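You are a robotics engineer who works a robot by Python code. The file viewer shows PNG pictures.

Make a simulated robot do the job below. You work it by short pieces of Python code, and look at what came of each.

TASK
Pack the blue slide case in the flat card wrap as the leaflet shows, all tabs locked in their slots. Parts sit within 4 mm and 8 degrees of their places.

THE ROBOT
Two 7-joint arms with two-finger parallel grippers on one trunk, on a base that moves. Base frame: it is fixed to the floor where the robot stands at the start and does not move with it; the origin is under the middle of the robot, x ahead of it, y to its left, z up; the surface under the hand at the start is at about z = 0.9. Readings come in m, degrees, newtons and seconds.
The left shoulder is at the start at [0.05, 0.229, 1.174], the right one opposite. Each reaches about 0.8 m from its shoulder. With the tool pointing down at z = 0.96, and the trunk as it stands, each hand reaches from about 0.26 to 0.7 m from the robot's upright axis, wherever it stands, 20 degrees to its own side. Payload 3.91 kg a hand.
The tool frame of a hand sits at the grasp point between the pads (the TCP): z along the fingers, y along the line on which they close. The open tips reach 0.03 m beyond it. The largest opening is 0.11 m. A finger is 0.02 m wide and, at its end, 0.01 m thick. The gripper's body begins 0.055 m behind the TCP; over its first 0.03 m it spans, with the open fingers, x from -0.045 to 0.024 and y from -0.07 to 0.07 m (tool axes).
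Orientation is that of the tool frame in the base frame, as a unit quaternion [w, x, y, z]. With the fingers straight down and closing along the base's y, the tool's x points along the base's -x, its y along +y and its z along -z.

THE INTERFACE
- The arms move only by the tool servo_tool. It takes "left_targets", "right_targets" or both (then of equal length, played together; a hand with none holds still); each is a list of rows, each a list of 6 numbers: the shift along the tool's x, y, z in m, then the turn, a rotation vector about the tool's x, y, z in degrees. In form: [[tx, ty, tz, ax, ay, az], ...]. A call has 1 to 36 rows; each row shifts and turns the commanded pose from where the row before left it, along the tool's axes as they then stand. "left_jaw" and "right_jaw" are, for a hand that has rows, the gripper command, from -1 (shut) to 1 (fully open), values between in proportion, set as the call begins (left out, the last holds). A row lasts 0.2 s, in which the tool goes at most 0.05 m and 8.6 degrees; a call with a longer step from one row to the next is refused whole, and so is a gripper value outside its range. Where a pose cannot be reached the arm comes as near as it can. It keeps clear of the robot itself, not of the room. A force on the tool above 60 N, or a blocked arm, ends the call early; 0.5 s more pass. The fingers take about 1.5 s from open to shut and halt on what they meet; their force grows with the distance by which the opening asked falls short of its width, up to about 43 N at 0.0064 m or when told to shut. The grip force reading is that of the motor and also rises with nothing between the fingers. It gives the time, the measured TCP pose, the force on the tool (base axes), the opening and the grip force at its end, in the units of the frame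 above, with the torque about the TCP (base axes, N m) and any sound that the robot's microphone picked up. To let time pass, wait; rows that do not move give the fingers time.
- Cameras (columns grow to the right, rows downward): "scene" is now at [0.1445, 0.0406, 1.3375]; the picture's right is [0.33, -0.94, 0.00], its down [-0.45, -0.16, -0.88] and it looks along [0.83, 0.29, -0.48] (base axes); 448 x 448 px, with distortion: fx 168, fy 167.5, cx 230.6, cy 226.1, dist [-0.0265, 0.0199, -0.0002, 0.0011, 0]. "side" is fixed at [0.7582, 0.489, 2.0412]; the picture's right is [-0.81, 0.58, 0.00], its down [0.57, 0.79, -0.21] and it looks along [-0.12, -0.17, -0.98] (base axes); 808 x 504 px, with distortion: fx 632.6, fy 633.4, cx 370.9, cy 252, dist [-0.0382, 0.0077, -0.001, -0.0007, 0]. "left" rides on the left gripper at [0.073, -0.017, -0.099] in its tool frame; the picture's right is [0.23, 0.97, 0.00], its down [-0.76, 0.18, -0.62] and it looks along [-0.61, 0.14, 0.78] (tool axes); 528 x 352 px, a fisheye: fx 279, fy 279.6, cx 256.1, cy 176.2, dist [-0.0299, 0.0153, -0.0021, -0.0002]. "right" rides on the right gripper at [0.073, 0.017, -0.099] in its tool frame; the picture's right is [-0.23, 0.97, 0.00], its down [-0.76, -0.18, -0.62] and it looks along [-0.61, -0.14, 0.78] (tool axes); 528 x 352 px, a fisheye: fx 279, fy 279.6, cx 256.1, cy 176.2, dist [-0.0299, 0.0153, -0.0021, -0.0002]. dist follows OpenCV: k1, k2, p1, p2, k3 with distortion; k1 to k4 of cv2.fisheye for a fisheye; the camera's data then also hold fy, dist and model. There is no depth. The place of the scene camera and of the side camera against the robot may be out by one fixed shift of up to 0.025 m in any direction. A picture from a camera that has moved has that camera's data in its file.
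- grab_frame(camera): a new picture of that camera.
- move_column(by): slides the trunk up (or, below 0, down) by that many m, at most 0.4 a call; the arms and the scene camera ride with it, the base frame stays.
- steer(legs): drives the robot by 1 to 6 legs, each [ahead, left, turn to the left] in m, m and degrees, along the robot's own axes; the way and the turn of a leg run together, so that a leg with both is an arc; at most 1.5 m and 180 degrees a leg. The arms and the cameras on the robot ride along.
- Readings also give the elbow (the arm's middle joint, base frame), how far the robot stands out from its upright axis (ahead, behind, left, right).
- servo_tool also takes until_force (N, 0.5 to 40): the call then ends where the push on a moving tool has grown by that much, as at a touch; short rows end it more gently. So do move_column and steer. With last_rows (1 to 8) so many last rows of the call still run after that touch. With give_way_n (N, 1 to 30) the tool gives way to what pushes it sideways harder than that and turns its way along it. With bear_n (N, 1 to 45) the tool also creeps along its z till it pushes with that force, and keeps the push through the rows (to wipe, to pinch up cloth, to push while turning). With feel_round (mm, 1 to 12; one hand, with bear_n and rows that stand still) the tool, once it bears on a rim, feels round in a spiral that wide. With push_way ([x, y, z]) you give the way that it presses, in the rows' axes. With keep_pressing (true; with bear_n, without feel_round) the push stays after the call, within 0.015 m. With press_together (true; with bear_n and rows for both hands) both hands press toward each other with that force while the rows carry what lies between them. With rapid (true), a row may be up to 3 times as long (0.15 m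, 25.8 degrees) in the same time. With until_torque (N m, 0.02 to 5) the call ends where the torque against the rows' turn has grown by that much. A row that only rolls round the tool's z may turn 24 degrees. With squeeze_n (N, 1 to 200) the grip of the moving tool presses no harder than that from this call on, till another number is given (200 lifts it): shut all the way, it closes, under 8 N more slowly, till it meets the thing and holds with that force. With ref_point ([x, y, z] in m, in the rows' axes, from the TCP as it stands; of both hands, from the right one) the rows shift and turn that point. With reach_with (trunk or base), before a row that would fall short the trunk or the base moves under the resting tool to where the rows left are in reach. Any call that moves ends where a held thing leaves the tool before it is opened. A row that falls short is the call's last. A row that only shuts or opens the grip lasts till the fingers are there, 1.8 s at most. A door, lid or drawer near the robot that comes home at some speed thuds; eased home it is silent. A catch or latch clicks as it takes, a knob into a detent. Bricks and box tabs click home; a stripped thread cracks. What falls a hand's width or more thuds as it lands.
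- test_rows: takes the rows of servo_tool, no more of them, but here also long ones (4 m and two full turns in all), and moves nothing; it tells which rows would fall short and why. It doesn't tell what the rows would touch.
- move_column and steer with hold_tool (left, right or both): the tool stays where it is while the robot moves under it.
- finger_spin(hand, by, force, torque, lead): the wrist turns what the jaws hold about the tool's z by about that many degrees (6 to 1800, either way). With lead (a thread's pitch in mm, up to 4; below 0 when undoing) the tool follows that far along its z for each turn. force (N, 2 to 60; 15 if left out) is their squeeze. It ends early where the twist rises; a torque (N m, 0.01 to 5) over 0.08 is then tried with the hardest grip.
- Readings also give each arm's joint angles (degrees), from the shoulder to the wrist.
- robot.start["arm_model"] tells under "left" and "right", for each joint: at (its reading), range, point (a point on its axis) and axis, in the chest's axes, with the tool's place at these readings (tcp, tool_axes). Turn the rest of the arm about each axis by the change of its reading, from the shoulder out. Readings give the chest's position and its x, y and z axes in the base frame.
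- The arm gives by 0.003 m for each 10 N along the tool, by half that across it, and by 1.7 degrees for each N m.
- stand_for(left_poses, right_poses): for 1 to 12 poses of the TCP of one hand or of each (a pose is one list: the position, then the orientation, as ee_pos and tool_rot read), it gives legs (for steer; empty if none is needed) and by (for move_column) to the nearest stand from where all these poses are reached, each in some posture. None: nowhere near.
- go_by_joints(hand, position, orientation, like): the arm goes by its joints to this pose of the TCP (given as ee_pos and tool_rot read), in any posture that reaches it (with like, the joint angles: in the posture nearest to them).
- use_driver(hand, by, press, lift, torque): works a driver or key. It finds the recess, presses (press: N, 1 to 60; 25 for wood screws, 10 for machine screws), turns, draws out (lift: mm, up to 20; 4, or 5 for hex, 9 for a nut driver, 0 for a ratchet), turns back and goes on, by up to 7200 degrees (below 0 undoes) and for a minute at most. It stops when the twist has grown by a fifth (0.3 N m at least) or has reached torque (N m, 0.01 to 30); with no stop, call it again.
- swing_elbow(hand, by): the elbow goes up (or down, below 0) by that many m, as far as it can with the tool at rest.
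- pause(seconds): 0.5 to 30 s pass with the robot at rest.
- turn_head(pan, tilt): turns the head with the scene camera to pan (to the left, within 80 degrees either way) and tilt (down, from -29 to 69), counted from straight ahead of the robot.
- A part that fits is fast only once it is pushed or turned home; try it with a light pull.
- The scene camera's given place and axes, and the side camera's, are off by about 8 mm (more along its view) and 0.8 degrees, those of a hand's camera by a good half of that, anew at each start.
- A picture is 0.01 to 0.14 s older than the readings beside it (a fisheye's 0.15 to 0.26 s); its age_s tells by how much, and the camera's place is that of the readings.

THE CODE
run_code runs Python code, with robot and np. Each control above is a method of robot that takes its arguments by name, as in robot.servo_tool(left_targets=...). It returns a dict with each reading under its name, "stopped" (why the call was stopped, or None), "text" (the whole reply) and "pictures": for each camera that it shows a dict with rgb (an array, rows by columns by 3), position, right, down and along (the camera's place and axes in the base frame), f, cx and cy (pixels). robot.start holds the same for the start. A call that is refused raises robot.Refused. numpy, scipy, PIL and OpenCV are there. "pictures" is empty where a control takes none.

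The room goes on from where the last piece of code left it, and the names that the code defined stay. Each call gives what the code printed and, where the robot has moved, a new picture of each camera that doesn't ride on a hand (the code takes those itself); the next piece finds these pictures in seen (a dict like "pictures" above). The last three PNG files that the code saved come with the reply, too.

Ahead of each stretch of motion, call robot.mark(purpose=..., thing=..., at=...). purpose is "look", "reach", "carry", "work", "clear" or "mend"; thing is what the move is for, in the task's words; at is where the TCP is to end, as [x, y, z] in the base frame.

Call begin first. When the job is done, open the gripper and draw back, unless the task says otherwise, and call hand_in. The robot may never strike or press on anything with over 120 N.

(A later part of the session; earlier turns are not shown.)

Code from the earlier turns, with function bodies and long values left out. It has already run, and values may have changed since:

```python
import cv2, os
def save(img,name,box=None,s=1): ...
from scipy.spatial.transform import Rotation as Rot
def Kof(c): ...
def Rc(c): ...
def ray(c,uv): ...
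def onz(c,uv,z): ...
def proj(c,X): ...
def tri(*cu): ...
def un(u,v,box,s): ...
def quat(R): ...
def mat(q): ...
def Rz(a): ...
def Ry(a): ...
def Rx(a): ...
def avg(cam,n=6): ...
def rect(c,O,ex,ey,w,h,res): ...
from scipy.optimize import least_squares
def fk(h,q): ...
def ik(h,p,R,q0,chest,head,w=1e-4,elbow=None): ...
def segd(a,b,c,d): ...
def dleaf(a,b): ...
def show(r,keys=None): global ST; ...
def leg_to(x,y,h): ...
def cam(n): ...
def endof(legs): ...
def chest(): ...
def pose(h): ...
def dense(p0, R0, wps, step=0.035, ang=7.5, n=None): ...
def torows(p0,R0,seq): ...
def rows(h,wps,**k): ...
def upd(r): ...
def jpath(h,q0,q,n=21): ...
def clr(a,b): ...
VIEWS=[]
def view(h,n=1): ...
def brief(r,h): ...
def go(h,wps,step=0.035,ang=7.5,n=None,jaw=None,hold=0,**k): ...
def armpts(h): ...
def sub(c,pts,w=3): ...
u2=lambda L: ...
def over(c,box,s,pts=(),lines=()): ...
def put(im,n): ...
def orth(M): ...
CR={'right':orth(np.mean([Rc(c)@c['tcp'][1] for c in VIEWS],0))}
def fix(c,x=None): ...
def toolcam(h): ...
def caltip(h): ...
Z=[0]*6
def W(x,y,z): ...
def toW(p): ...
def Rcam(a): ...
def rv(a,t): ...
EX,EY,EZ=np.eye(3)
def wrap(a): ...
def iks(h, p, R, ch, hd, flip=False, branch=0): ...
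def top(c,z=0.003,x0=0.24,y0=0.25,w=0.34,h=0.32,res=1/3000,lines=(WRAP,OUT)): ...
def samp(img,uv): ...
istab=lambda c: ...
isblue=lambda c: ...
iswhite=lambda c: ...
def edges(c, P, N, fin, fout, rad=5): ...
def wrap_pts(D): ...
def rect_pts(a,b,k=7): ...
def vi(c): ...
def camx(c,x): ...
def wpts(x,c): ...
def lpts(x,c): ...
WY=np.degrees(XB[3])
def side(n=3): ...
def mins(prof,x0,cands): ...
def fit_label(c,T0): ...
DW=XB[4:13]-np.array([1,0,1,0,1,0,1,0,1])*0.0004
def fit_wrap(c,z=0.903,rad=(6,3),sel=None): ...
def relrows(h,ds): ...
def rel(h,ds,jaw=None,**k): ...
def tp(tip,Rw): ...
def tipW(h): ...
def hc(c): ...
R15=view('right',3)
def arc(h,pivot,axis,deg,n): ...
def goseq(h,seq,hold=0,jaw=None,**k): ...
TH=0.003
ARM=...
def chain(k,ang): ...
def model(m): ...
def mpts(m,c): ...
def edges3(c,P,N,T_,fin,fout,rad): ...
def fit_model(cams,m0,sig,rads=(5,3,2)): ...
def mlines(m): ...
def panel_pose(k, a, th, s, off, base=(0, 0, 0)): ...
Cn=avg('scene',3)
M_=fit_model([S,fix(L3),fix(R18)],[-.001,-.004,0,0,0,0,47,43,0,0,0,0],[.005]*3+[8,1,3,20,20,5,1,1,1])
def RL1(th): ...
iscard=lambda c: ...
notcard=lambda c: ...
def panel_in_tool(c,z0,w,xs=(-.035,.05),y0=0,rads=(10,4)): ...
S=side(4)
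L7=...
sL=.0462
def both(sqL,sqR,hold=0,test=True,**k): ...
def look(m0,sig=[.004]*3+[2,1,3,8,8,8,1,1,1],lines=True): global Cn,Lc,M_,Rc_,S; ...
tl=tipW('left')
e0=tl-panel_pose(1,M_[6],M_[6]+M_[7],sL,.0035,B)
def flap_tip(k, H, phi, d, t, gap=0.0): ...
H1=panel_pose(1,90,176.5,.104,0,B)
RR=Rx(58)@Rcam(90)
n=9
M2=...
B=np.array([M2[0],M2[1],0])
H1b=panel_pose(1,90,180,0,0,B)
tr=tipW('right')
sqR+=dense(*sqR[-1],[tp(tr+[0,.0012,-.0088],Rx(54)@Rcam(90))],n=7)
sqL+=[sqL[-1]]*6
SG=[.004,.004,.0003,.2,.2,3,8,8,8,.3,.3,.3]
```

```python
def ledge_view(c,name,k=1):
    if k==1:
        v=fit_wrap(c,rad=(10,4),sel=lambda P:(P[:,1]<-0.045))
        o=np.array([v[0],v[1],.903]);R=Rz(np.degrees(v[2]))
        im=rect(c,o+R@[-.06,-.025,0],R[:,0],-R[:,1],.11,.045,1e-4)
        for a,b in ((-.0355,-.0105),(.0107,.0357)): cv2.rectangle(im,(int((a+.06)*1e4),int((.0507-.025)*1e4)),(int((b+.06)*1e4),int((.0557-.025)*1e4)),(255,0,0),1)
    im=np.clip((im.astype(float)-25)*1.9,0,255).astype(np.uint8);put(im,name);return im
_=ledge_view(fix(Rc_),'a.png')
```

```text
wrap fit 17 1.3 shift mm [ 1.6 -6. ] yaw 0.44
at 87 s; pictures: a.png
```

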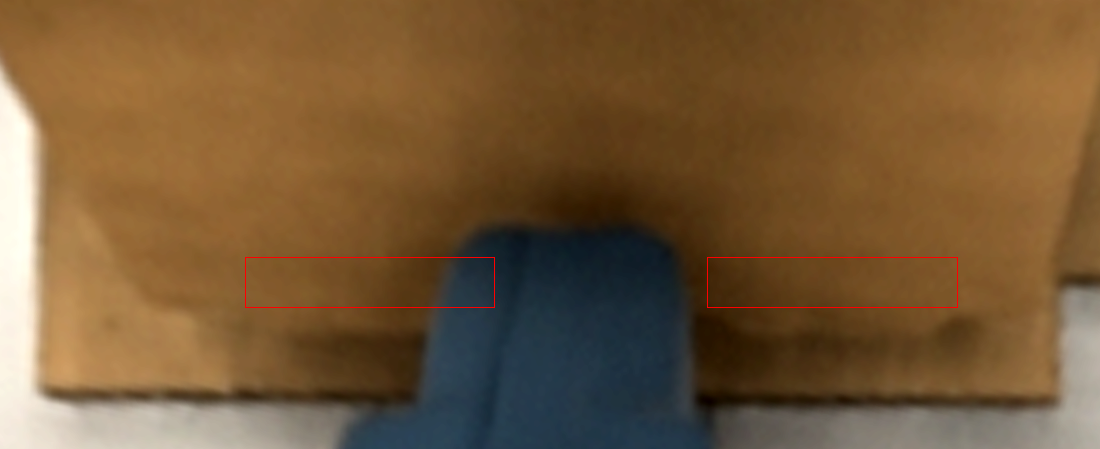

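```python
def rel2(dl,dr,hold=2,**k):
    r=robot.servo_tool(left_targets=relrows('left',dl)+[Z]*hold,right_targets=relrows('right',dr)+[Z]*hold,**k);brief(r,'left');brief(r,'right');print('tips',tipW('left'),tipW('right'));return r
r=rel2([(0,-.0002,0)]*5,[(0,.00054,0)]*5)
look([B[0],B[1],0,0,0,0.4,89,89,88,0,0,0],SG,lines=False)
vL=panel_in_tool(Lc,0.024,0.0843,xs=(-.04,.05),rads=(4,3))
_=ledge_view(fix(Rc_),'a.png');put(over(fix(Rc_),(140,30,360,170),4.8),'b.png');save(Cn['rgb'],'c.png',(195,205,285,265),10)
```

```text
left pos [0.5258, 0.529, 0.9688] F [0.8, 2.2, -0.5] T [0.01, 0.12, -0.05] gap 0.0826 41.7 q [88.3, 4.4, -110.1, 88.2, -90.8, 64.9, -4.6] el [0.4976, 0.8265, 1.2648] chest [0.1218, 0.6138, 1.2784] stop None
  >> left joints allow a turn about the tool's z of: [160.0, -170.0]
  >> right joints allow a turn about the tool's z of: [300.0, -90.0]
right pos [0.5219, 0.4378, 0.9314] F [0.1, -2.2, -0.1] T [-0.04, -0.02, 0.0] gap 0.0002 33.0 q [38.8, 54.3, -64.8, 95.5, -65.0, 51.2, -79.7] el [0.273, 0.1333, 1.131] chest [0.1218, 0.6138, 1.2784] stop None
  >> left joints allow a turn about the tool's z of: [160.0, -170.0]
  >> right joints allow a turn about the tool's z of: [300.0, -90.0]
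tips [0.0038 0.0005 0.0389] [ 0.0034 -0.0642  0.0136]
fit [(73, 0.19), (57, 0.2), (48, 0.26)] base mm [ 2.3 -5.   1.5] rpy [ 0.6 -0.3  0.1] arm1 [86.4 90.9 83.1] arm2 [ 0.3  0.1 -0. ] cam [ 0.1 -0.1 -0.1 -1.7  0.7 -0.8 -1.2  1.6 -0.3]
left 13 24 res 0.39 face y,z mm [ 0.5 25.3] rot [-0.  -3.9  0.5]
wrap fit 21 0.99 shift mm [ 2.4 -6.2] yaw 1.03
at 88 s; pictures: scene, side, a.png, b.png, c.png
```

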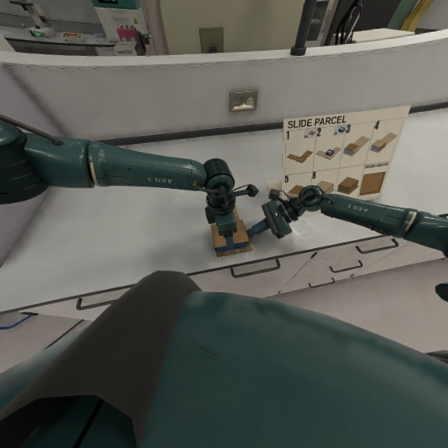

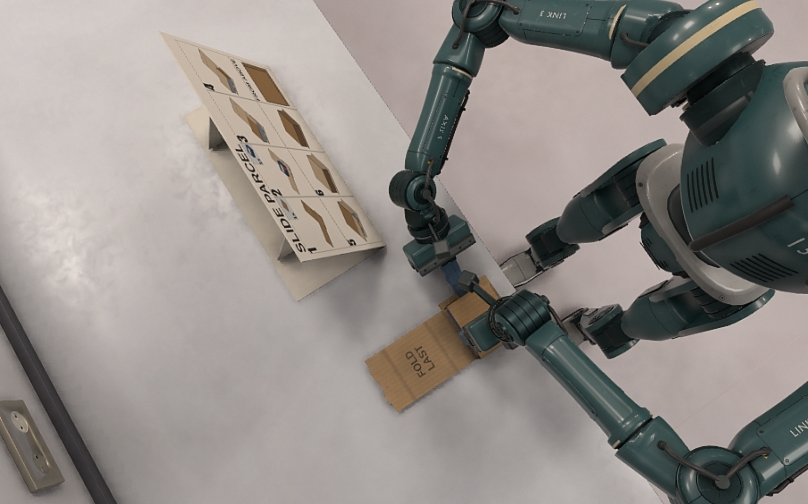

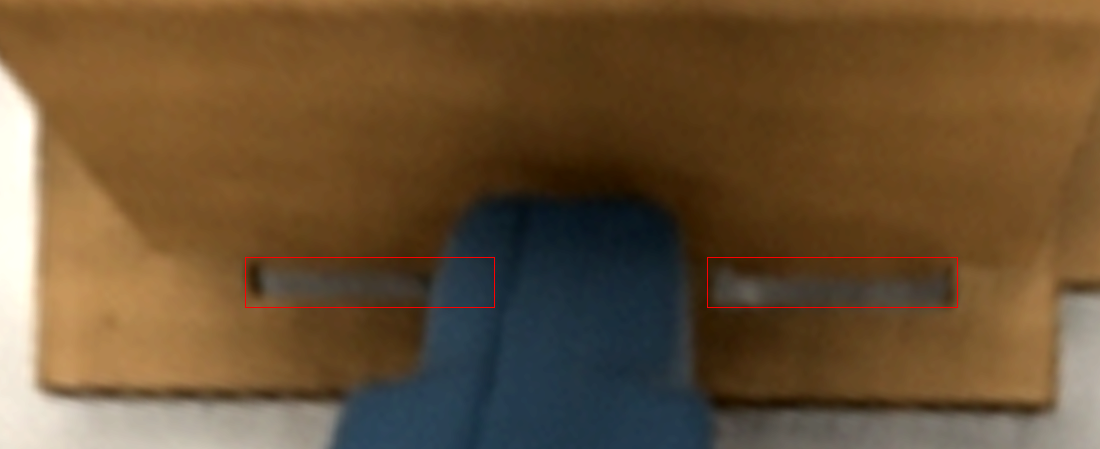

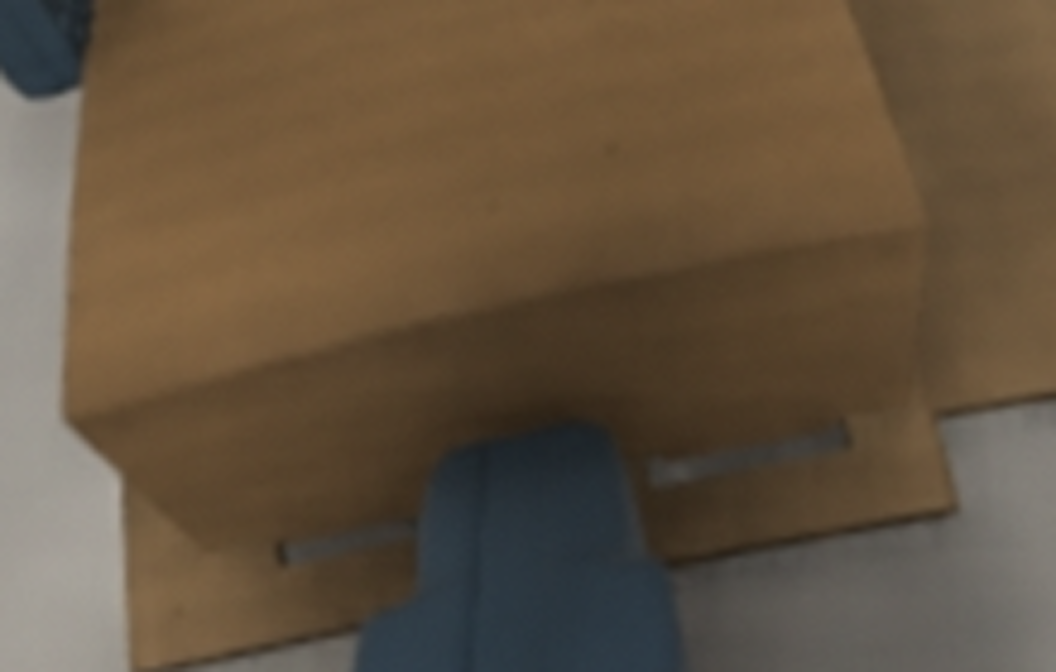

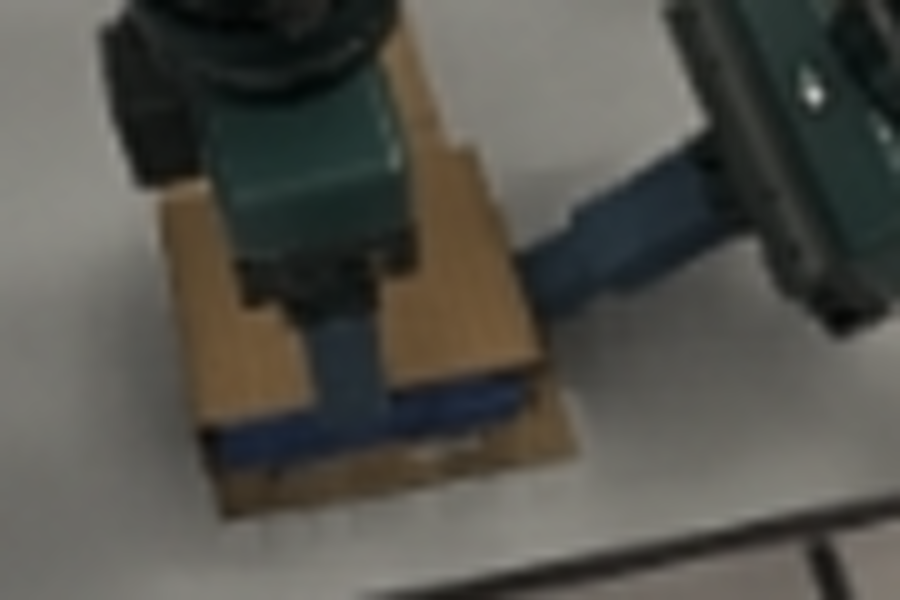

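```python
B=np.array([M_[0],M_[1],0]);H1b=panel_pose(1,88,180,0,0,B)
n=8;sqL=[(p+[0,0,-.0015*(i+1)/n],R) for i,(p,R) in enumerate(arc('left',H1b,EX,2.2,n))]
p,R=pose('right');sqR=[(p+Rz(WY)@[0,-.0004*min(1,(i+1)/3),-.0015*(i+1)/n],R) for i in range(n)]
r=both(sqL,sqR,hold=3)
look([B[0],B[1],0,0,0,0.4,88,91,88,0,0,0],SG,lines=False)
vL=panel_in_tool(Lc,0.024,0.0843,xs=(-.04,.05),rads=(4,3))
_=ledge_view(fix(Rc_),'a.png');put(over(fix(Rc_),(140,30,360,170),4.8),'b.png');save(Cn['rgb'],'c.png',(195,205,285,265),10)
```

```text
left pos [0.5266, 0.5271, 0.9666] F [-1.5, 2.4, 4.1] T [-0.27, 0.15, -0.01] gap 0.0826 42.0 q [88.3, 3.0, -110.5, 86.6, -90.4, 66.3, -4.7] el [0.4909, 0.8181, 1.2606] chest [0.1216, 0.6138, 1.2784] stop None
  >> left joints allow a turn about the tool's z of: [160.0, -170.0]
  >> right joints allow a turn about the tool's z of: [300.0, -90.0]
right pos [0.522, 0.4378, 0.9313] F [0.6, -3.0, -1.0] T [-0.05, -0.02, 0.02] gap 0.0002 33.3 q [38.7, 54.2, -64.7, 95.4, -64.9, 51.2, -79.9] el [0.2701, 0.1335, 1.1321] chest [0.1216, 0.6138, 1.2784] stop None
  >> left joints allow a turn about the tool's z of: [160.0, -170.0]
  >> right joints allow a turn about the tool's z of: [300.0, -90.0]
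tips [ 0.0047 -0.0005  0.0366] [ 0.0036 -0.0642  0.0135]
fit [(73, 0.25), (61, 0.25), (50, 0.27)] base mm [ 3.4 -4.7  0.6] rpy [ 0.2 -0.1  0.2] arm1 [89.2 89.9 69.3] arm2 [ 0.6  0.1 -0.1] cam [ 0.1 -0.1 -0.1 -1.7  0.7 -0.5 -1.1  2.5 -0.8]
left 13 24 res 0.37 face y,z mm [ 0.4 25.1] rot [-0.  -3.1  0.4]
wrap fit 19 0.98 shift mm [ 3.5 -7.1] yaw 1.02
at 90 s; pictures: scene, side, a.png, b.png, c.png
```

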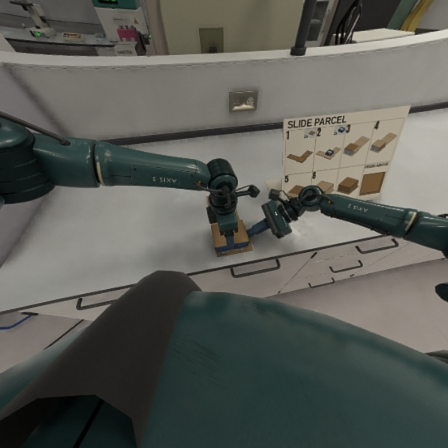

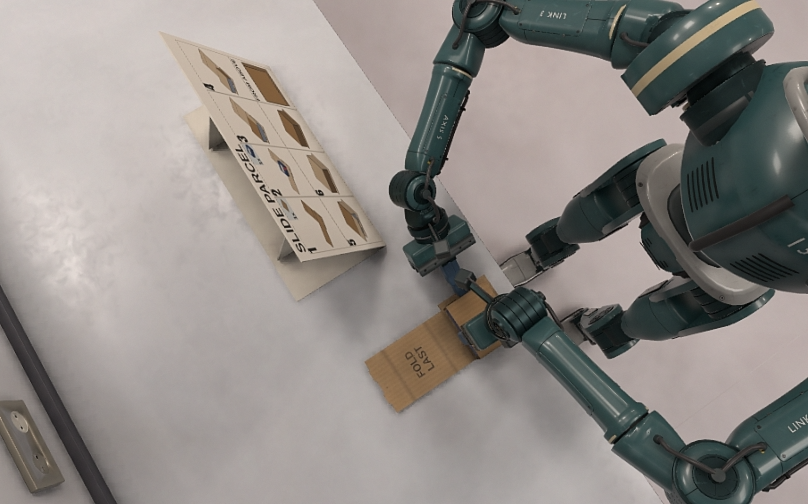

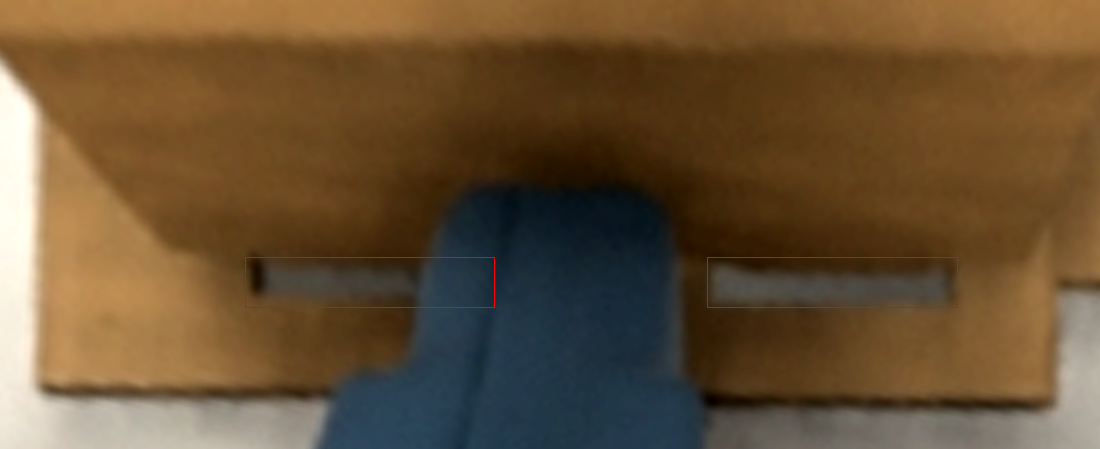

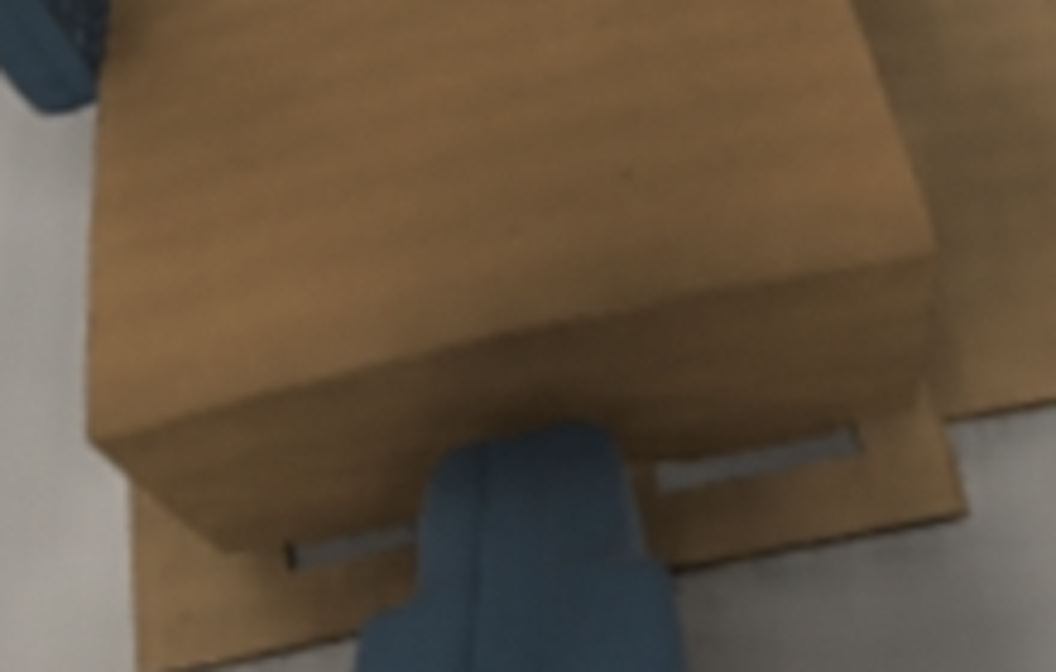

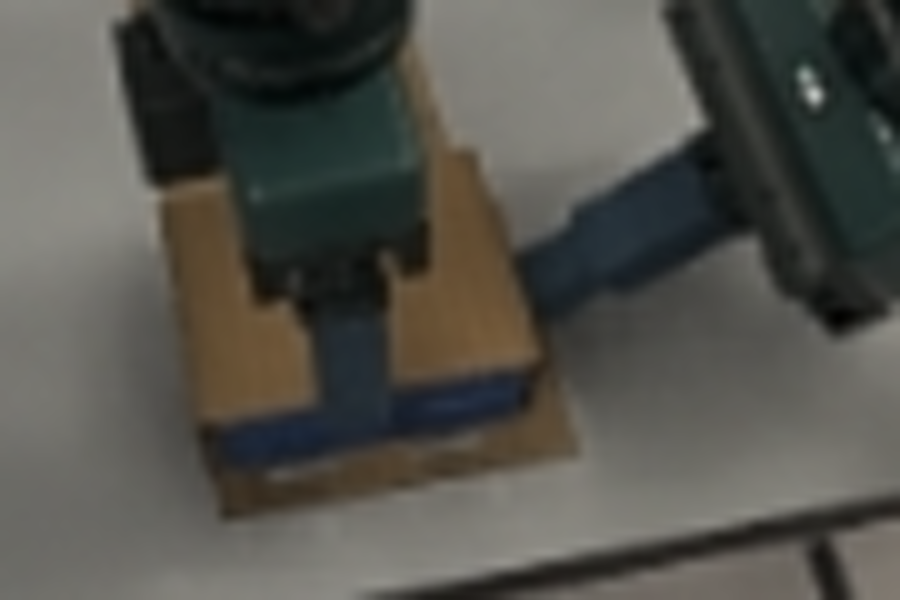

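```python
n=4;sqL=arc('left',H1b,EX,-0.8,n)
p,R=pose('right');sqR=[(p+Rz(WY)@[0,-.0012*(i+1)/n,0],R) for i in range(n)]
r=both(sqL,sqR,hold=3)
def look2():
    global S,Lc,Rc_,Cn
    S=side();Lc=view('left',2);Rc_=view('right',4);Cn=avg('scene',3)
    panel_in_tool(Lc,0.024,0.0843,xs=(-.04,.05),rads=(4,3))
    ledge_view(fix(Rc_),'a.png');put(over(fix(Rc_),(140,30,360,170),4.8),'b.png');save(Cn['rgb'],'c.png',(195,205,285,265),10)
look2()
```

```text
left pos [0.527, 0.5279, 0.9656] F [0.9, 1.5, 1.5] T [-0.14, 0.01, -0.04] gap 0.0826 42.4 q [88.3, 3.2, -111.0, 86.8, -90.4, 65.2, -4.8] el [0.4949, 0.8192, 1.266] chest [0.1211, 0.6134, 1.2808] stop None
  >> left joints allow a turn about the tool's z of: [160.0, -170.0]
  >> right joints allow a turn about the tool's z of: [300.0, -90.0]
right pos [0.5203, 0.4372, 0.9297] F [0.2, -1.0, 0.7] T [0.03, -0.01, -0.03] gap 0.0002 33.3 q [38.4, 54.1, -64.7, 95.1, -64.7, 51.2, -80.4] el [0.2712, 0.1335, 1.1319] chest [0.1211, 0.6134, 1.2808] stop None
  >> left joints allow a turn about the tool's z of: [160.0, -170.0]
  >> right joints allow a turn about the tool's z of: [300.0, -90.0]
tips [0.005  0.0001 0.0357] [ 0.0017 -0.0648  0.012 ]
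left 13 24 res 0.35 face y,z mm [ 0.4 25.1] rot [-0.  -3.1  0.4]
wrap fit 19 0.97 shift mm [ 3.5 -6.3] yaw 0.99
at 92 s; pictures: scene, side, a.png, b.png, c.png
```

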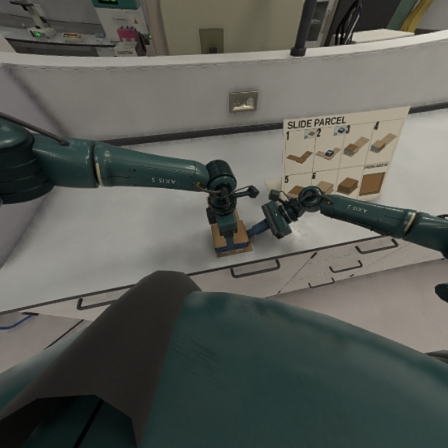

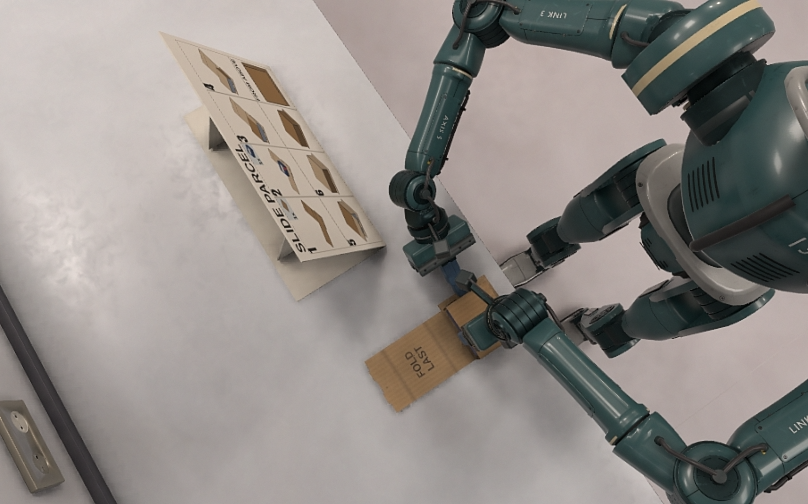

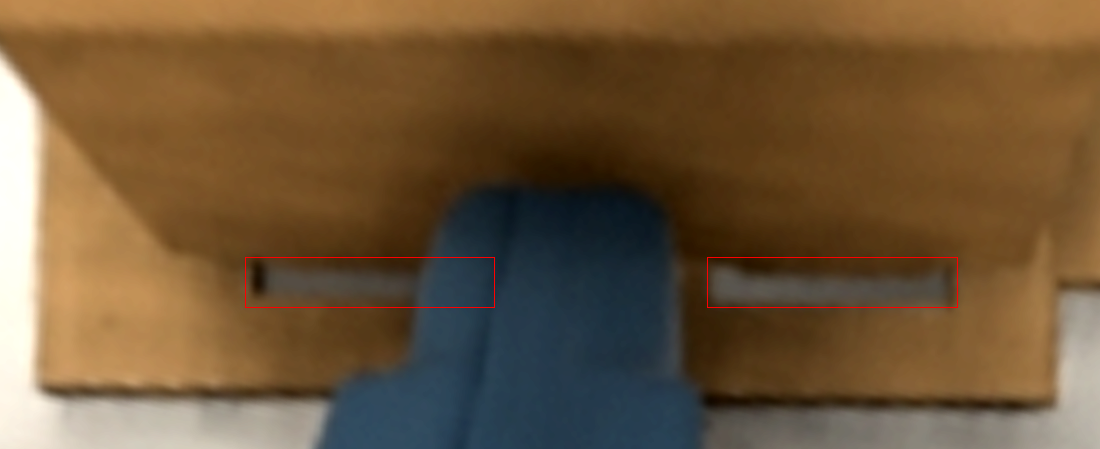

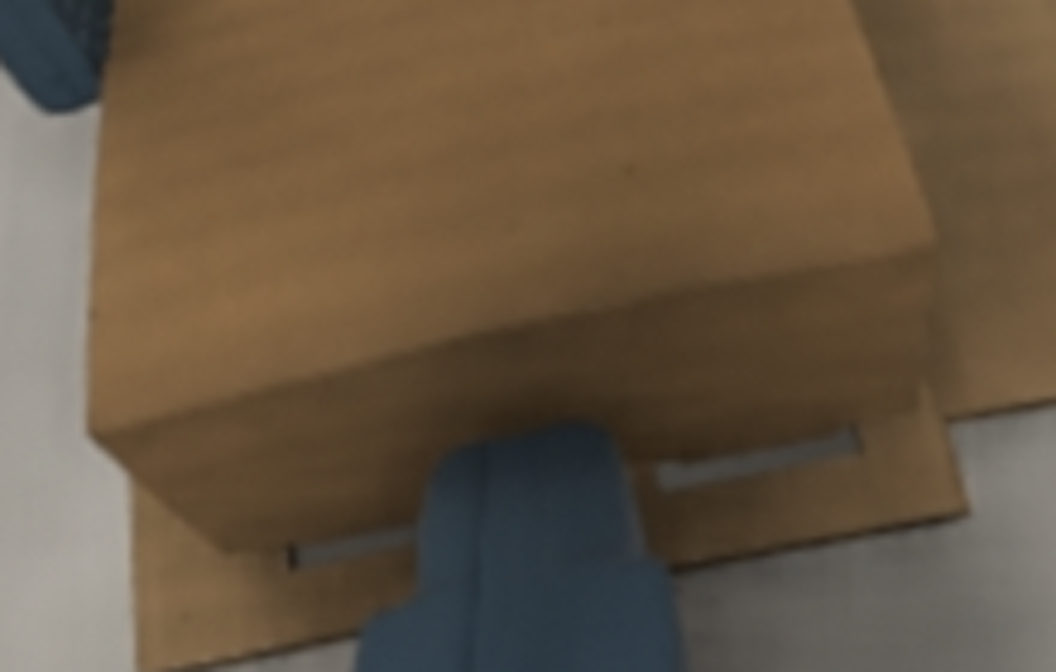

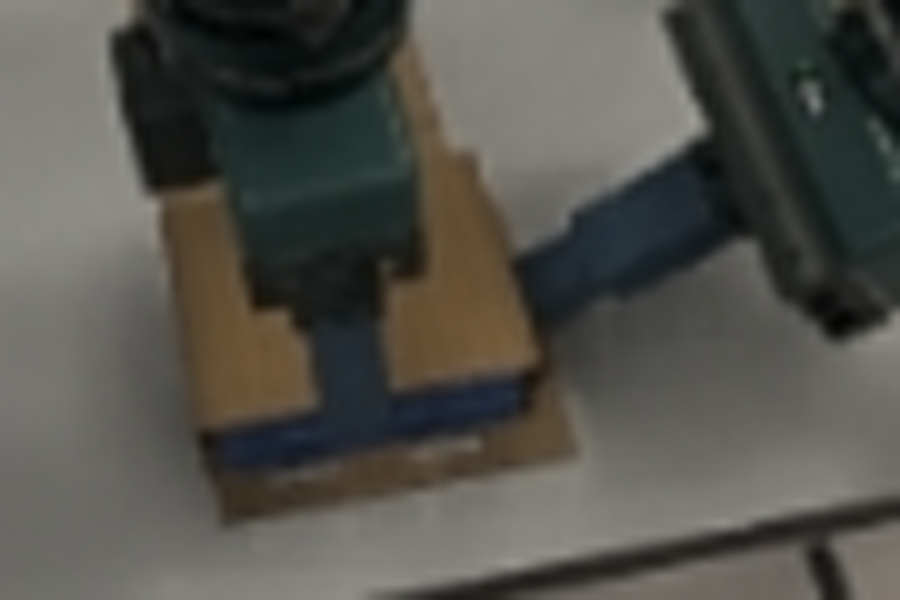

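```python
for c in [v for v in VIEWS if v['hand']=='left'][-5:]:
    print(Rot.from_matrix(Rz(-WY)@c['tcp'][1]@RL1(180).T).as_rotvec(degrees=True),Rot.from_matrix(Rz(-WY)@Rc(c).T@CR['left']@RL1(180).T).as_rotvec(degrees=True));panel_in_tool(c,0.024,0.0843,xs=(-.04,.05),rads=(4,3))
Rc_=view('right',10)
def enh(im,lo=30,k=2.2): return np.clip((im.astype(float)-lo)*k,0,255).astype(np.uint8)
put(enh(np.hstack([over(Rc_,(160,110,230,175),8),over(Rc_,(272,90,342,155),8)])),'a.png')
Cn=avg('scene',12);put(enh(over(Cn,(208,225,268,260),18),20,1.8),'b.png')
```

```text
[-3.0768 -0.2212  0.1698] [-2.989  -0.0154  0.2207]
left 13 24 res 0.36 face y,z mm [ 0.3 24.8] rot [-0.  -1.5  0.3]
[-4.7025 -0.0902 -0.2371] [-4.856   0.0423 -0.1057]
left 13 24 res 0.39 face y,z mm [ 0.5 25.4] rot [-0.  -4.   0.5]
[-4.6992 -0.0901 -0.1544] [-4.8574 -0.1104 -0.0263]
left 13 24 res 0.39 face y,z mm [ 0.5 25.3] rot [-0.  -3.9  0.5]
[-3.0799 -0.0591  0.0077] [-3.1619 -0.1991  0.0609]
left 13 24 res 0.37 face y,z mm [ 0.4 25.1] rot [-0.  -3.1  0.4]
[-3.4864  0.0142  0.0077] [-3.7834 -0.1185  0.044 ]
left 13 24 res 0.35 face y,z mm [ 0.4 25.1] rot [-0.  -3.1  0.4]
at 92 s; pictures: a.png, b.png
```

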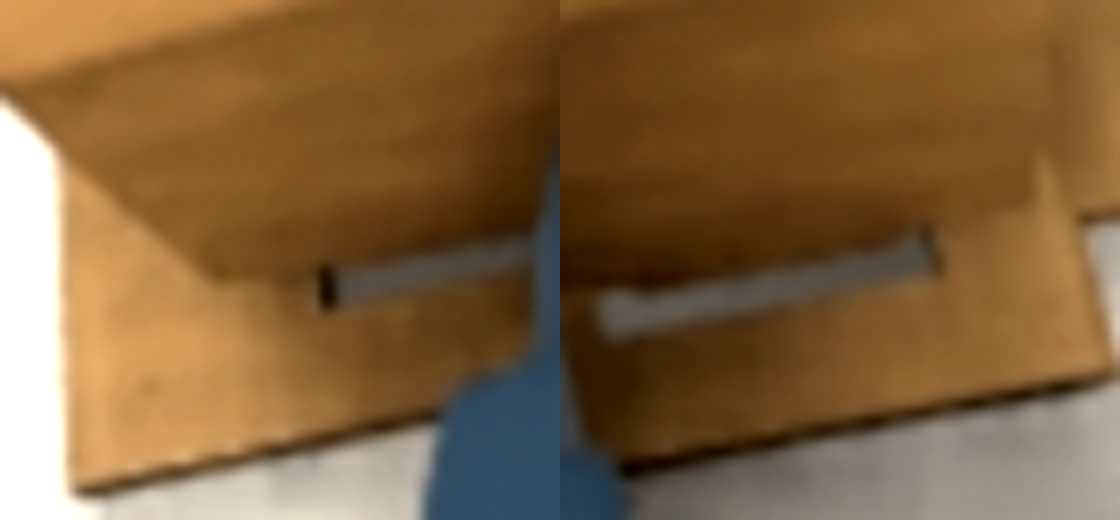

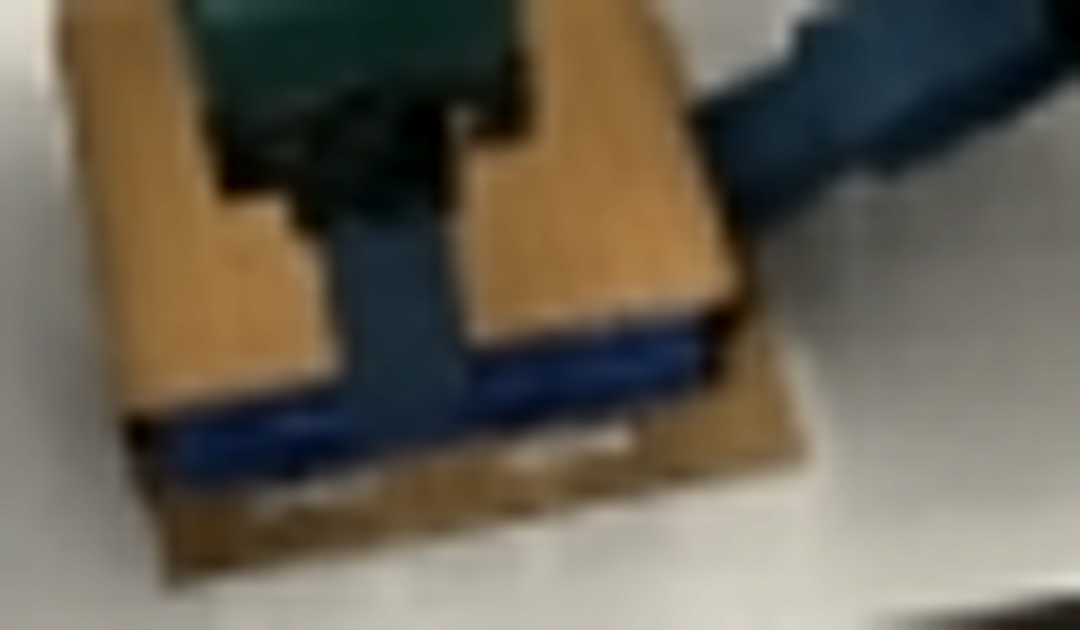

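```python
RV=[v for v in VIEWS if v['hand']=='right']
cE=[v for v in RV if abs(v['tcp'][0][1]-0.3866)<.001][0]
def cam_on_base(c,b0,sel):
    # shift the camera so that the flat parts fit a base that lies at b0=(x,y,yaw)
    P,N=wrap_pts(DW);k=sel(P);P,N=P[k],N[k];R=Rz(WY+b0[2]);P=P@R.T+W(b0[0],b0[1],TH);N=N@R.T
    P[:,2]-=TH*(((c['position']-P)*N).sum(1)>0);v=np.zeros(6);c=dict(c)
    for rad in (9,3,2):
        ok,uv,n=edges(fix(c,v),P,N,iscard,istab,rad)
        s=least_squares(lambda v:np.r_[((proj(fix(c,v),P)-uv)*n).sum(1)[ok]/.3,v[:3]/.002,v[3:]/.003],v,x_scale=.001,loss='cauchy');v=s.x
    print('cam',ok.sum(),np.median(np.abs(s.fun)).round(2),(v*1000).round(1));return fix(c,v)
b0=(.003,-.0045,0.2);selA=lambda P:(P[:,1]<0.055)
cE2=cam_on_base(fix(cE),b0,selA);cN=cam_on_base(fix(Rc_),b0,selA)
def lv(c):
    R=Rz(WY+b0[2]);return enh(rect(c,W(b0[0],b0[1],TH)+R@[-.06,-.025,0],R[:,0],-R[:,1],.11,.045,1e-4),25,1.9)
put(np.vstack([lv(cE2),lv(cN)]),'a.png');print(toW(cE2['position'])-[b0[0],b0[1],TH],toW(cN['position'])-[b0[0],b0[1],TH])
```

```text
cam 49 0.4 [ 0.5 -0.5  2.3 -0.6  3.3 -2.2]
cam 27 0.39 [-2.  -1.4  3.  -0.   1.2 -2.2]
[ 0.0174 -0.1848  0.2181] [ 0.0158 -0.1171  0.1406]
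at 92 s; pictures: a.png
```

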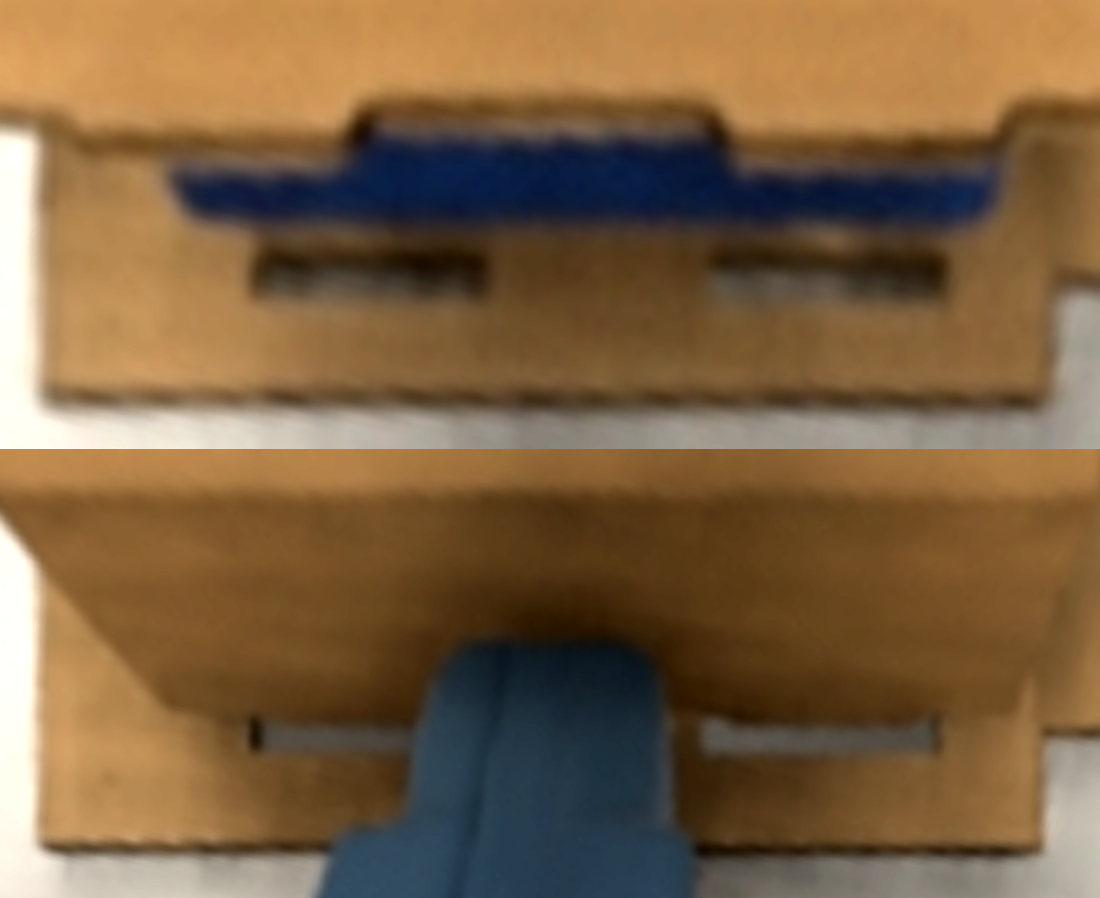

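```python
def pair(c,uvs,w):
    a=toW(onz(c,uvs,0.903));C=toW(c['position']);k=w/np.linalg.norm(a[0]-a[1]);return ((C+(a-C)*k-[b0[0],b0[1],0])*1000).round(1)
for w in (0.0826,0.0843):
    print(w,'top',pair(cN,[un(88,437,(140,30),4.8),un(935,247,(140,30),4.8)],w).tolist(),'shoulder',pair(cN,[un(213,280,(160,110),8),un(1033-560,205,(272,90),8)],w).tolist())
print('ledge',toW(onz(cN,[un(72,490,(160,110),8),un(968,511,(140,30),4.8)],0.903))-[b0[0],b0[1],0])
# flat flap seen from above before the lift
c=fix(R15);put(enh(top(c,x0=.06,y0=.24,w=.11,h=.11,res=1/9000,lines=()),25,1.6),'a.png')
```

```text
0.0826 top [[-41.9, -52.5, 40.0], [40.7, -52.7, 40.0]] shoulder [[-41.7, -52.6, 6.7], [40.9, -53.1, 6.7]]
0.0843 top [[-43.1, -51.2, 37.9], [41.2, -51.4, 37.9]] shoulder [[-42.9, -51.3, 3.8], [41.4, -51.8, 3.8]]
ledge [[-0.0557 -0.0647  0.003 ]
 [ 0.0443 -0.0647  0.003 ]]
at 92 s; pictures: a.png
```

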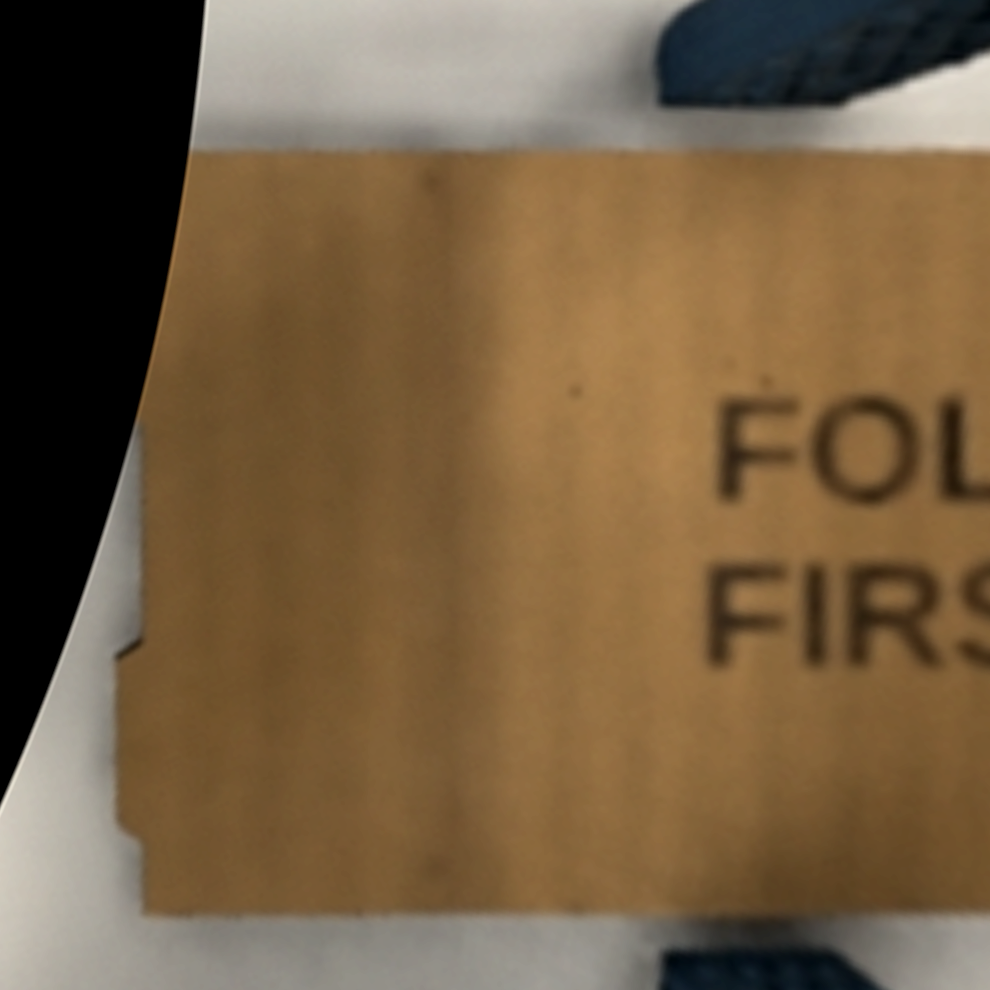

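```python
n=4;sqL=[(p+Rz(WY)@[0,-.0007*(i+1)/n,0],R) for i,(p,R) in enumerate(arc('left',H1b,EX,-0.35,n))]
p,R=pose('right');sqR=[(p+Rz(WY)@[0,-.0011*(i+1)/n,0],R) for i in range(n)]
r=both(sqL,sqR,hold=3)
def look3():
    global Lc,Rc_,cN,cP
    cP=cN;Lc=view('left',2);Rc_=view('right',5);cN=cam_on_base(fix(Rc_),b0,selA)
    panel_in_tool(Lc,0.024,0.0843,xs=(-.04,.05),rads=(4,3));print(Rot.from_matrix(Rz(-WY)@pose('left')[1]@RL1(180).T).as_rotvec(degrees=True))
    put(np.vstack([lv(cP),lv(cN)]),'a.png')
look3()
```

```text
left pos [0.5259, 0.5283, 0.965] F [0.1, 2.1, 0.5] T [-0.01, -0.01, 0.04] gap 0.0826 42.3 q [88.3, 3.1, -111.1, 86.8, -90.4, 65.2, -4.7] el [0.4937, 0.8214, 1.2622] chest [0.1213, 0.6132, 1.2808] stop None
  >> left joints allow a turn about the tool's z of: [160.0, -180.0]
  >> right joints allow a turn about the tool's z of: [300.0, -90.0]
right pos [0.5205, 0.4355, 0.9283] F [0.3, -2.5, -0.6] T [-0.03, 0.02, 0.02] gap 0.0002 32.6 q [38.4, 54.3, -64.6, 95.1, -64.6, 51.3, -80.5] el [0.272, 0.1326, 1.1317] chest [0.1213, 0.6132, 1.2808] stop None
  >> left joints allow a turn about the tool's z of: [160.0, -180.0]
  >> right joints allow a turn about the tool's z of: [300.0, -90.0]
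tips [0.004  0.0004 0.0351] [ 0.0021 -0.0665  0.0105]
cam 28 0.45 [ 3.2 -3.9  5.7 -0.4  0.4  0.1]
left 13 24 res 0.31 face y,z mm [ 0.5 25.2] rot [-0.  -3.2  0.5]
[-3.4833 -0.1479  0.0077]
at 93 s; pictures: scene, side, a.png
```

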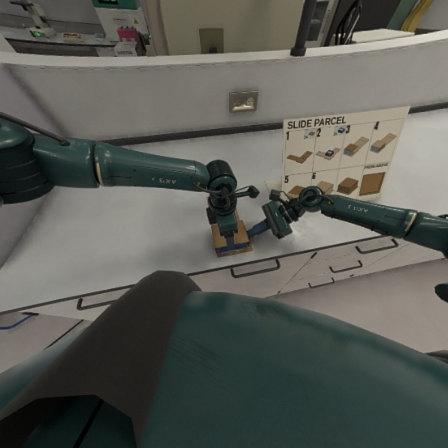

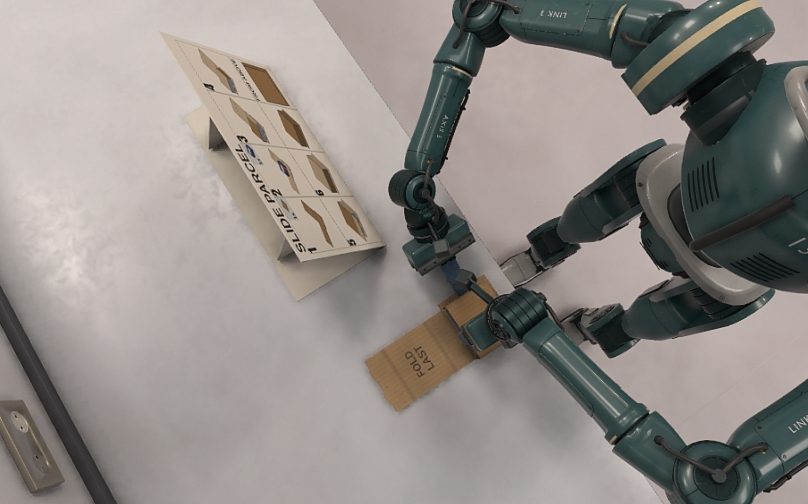

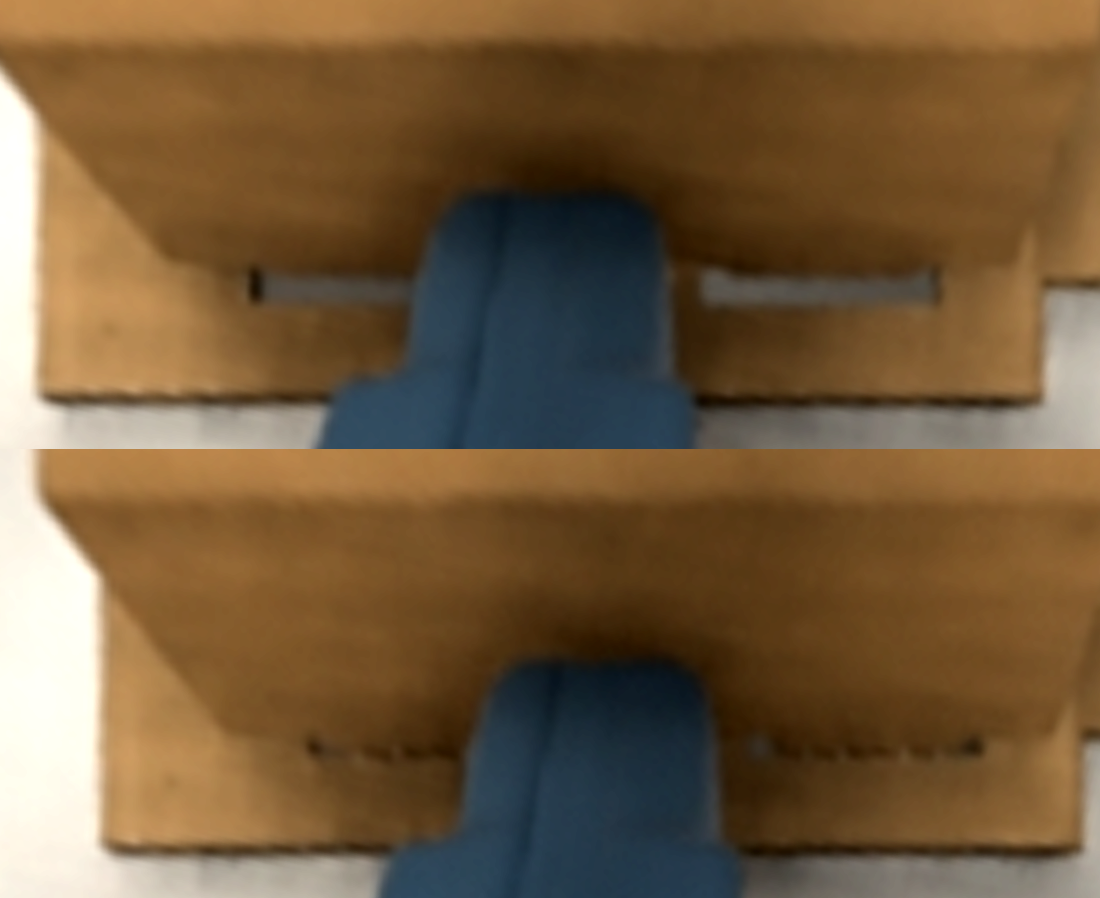

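```python
n=9;sqL=[pose('left')]+arc('left',H1b,EX,2.8,n-1)
p,R=pose('right');sqR=[(p+Rz(WY)@[0,.0005*min(1,(i+1)/2),0],R) for i in range(n)]
r=both(sqL,sqR,hold=3)
selA=lambda P:(P[:,1]<-0.045)
look3()
```

```text
left pos [0.5259, 0.5278, 0.9657] F [0.2, 1.6, 3.7] T [-0.24, 0.12, 0.02] gap 0.0826 42.1 q [88.5, 1.3, -111.4, 85.1, -89.7, 67.2, -4.6] el [0.495, 0.8065, 1.2649] chest [0.1211, 0.6132, 1.2808] stop None
  >> left joints allow a turn about the tool's z of: [160.0, -180.0]
  >> right joints allow a turn about the tool's z of: [300.0, -90.0]
  >> heard: click, click
right pos [0.5206, 0.4358, 0.928] F [-0.4, -3.2, -1.3] T [-0.09, 0.01, 0.02] gap 0.0002 33.5 q [38.4, 54.2, -64.7, 95.0, -64.7, 51.2, -80.4] el [0.2702, 0.1342, 1.1331] chest [0.1211, 0.6132, 1.2808] stop None
  >> left joints allow a turn about the tool's z of: [160.0, -180.0]
  >> right joints allow a turn about the tool's z of: [300.0, -90.0]
  >> heard: click, click
tips [0.004  0.0011 0.0357] [ 0.0022 -0.0662  0.0102]
cam 16 0.83 [ -0.8  -1.7  -0.3  -0.5   0.7 -13.7]
left 13 24 res 0.41 face y,z mm [ 0.5 25.2] rot [-0.  -3.2  0.5]
[-1.2136 -0.1043  0.0902]
at 96 s; pictures: scene, side, a.png
```

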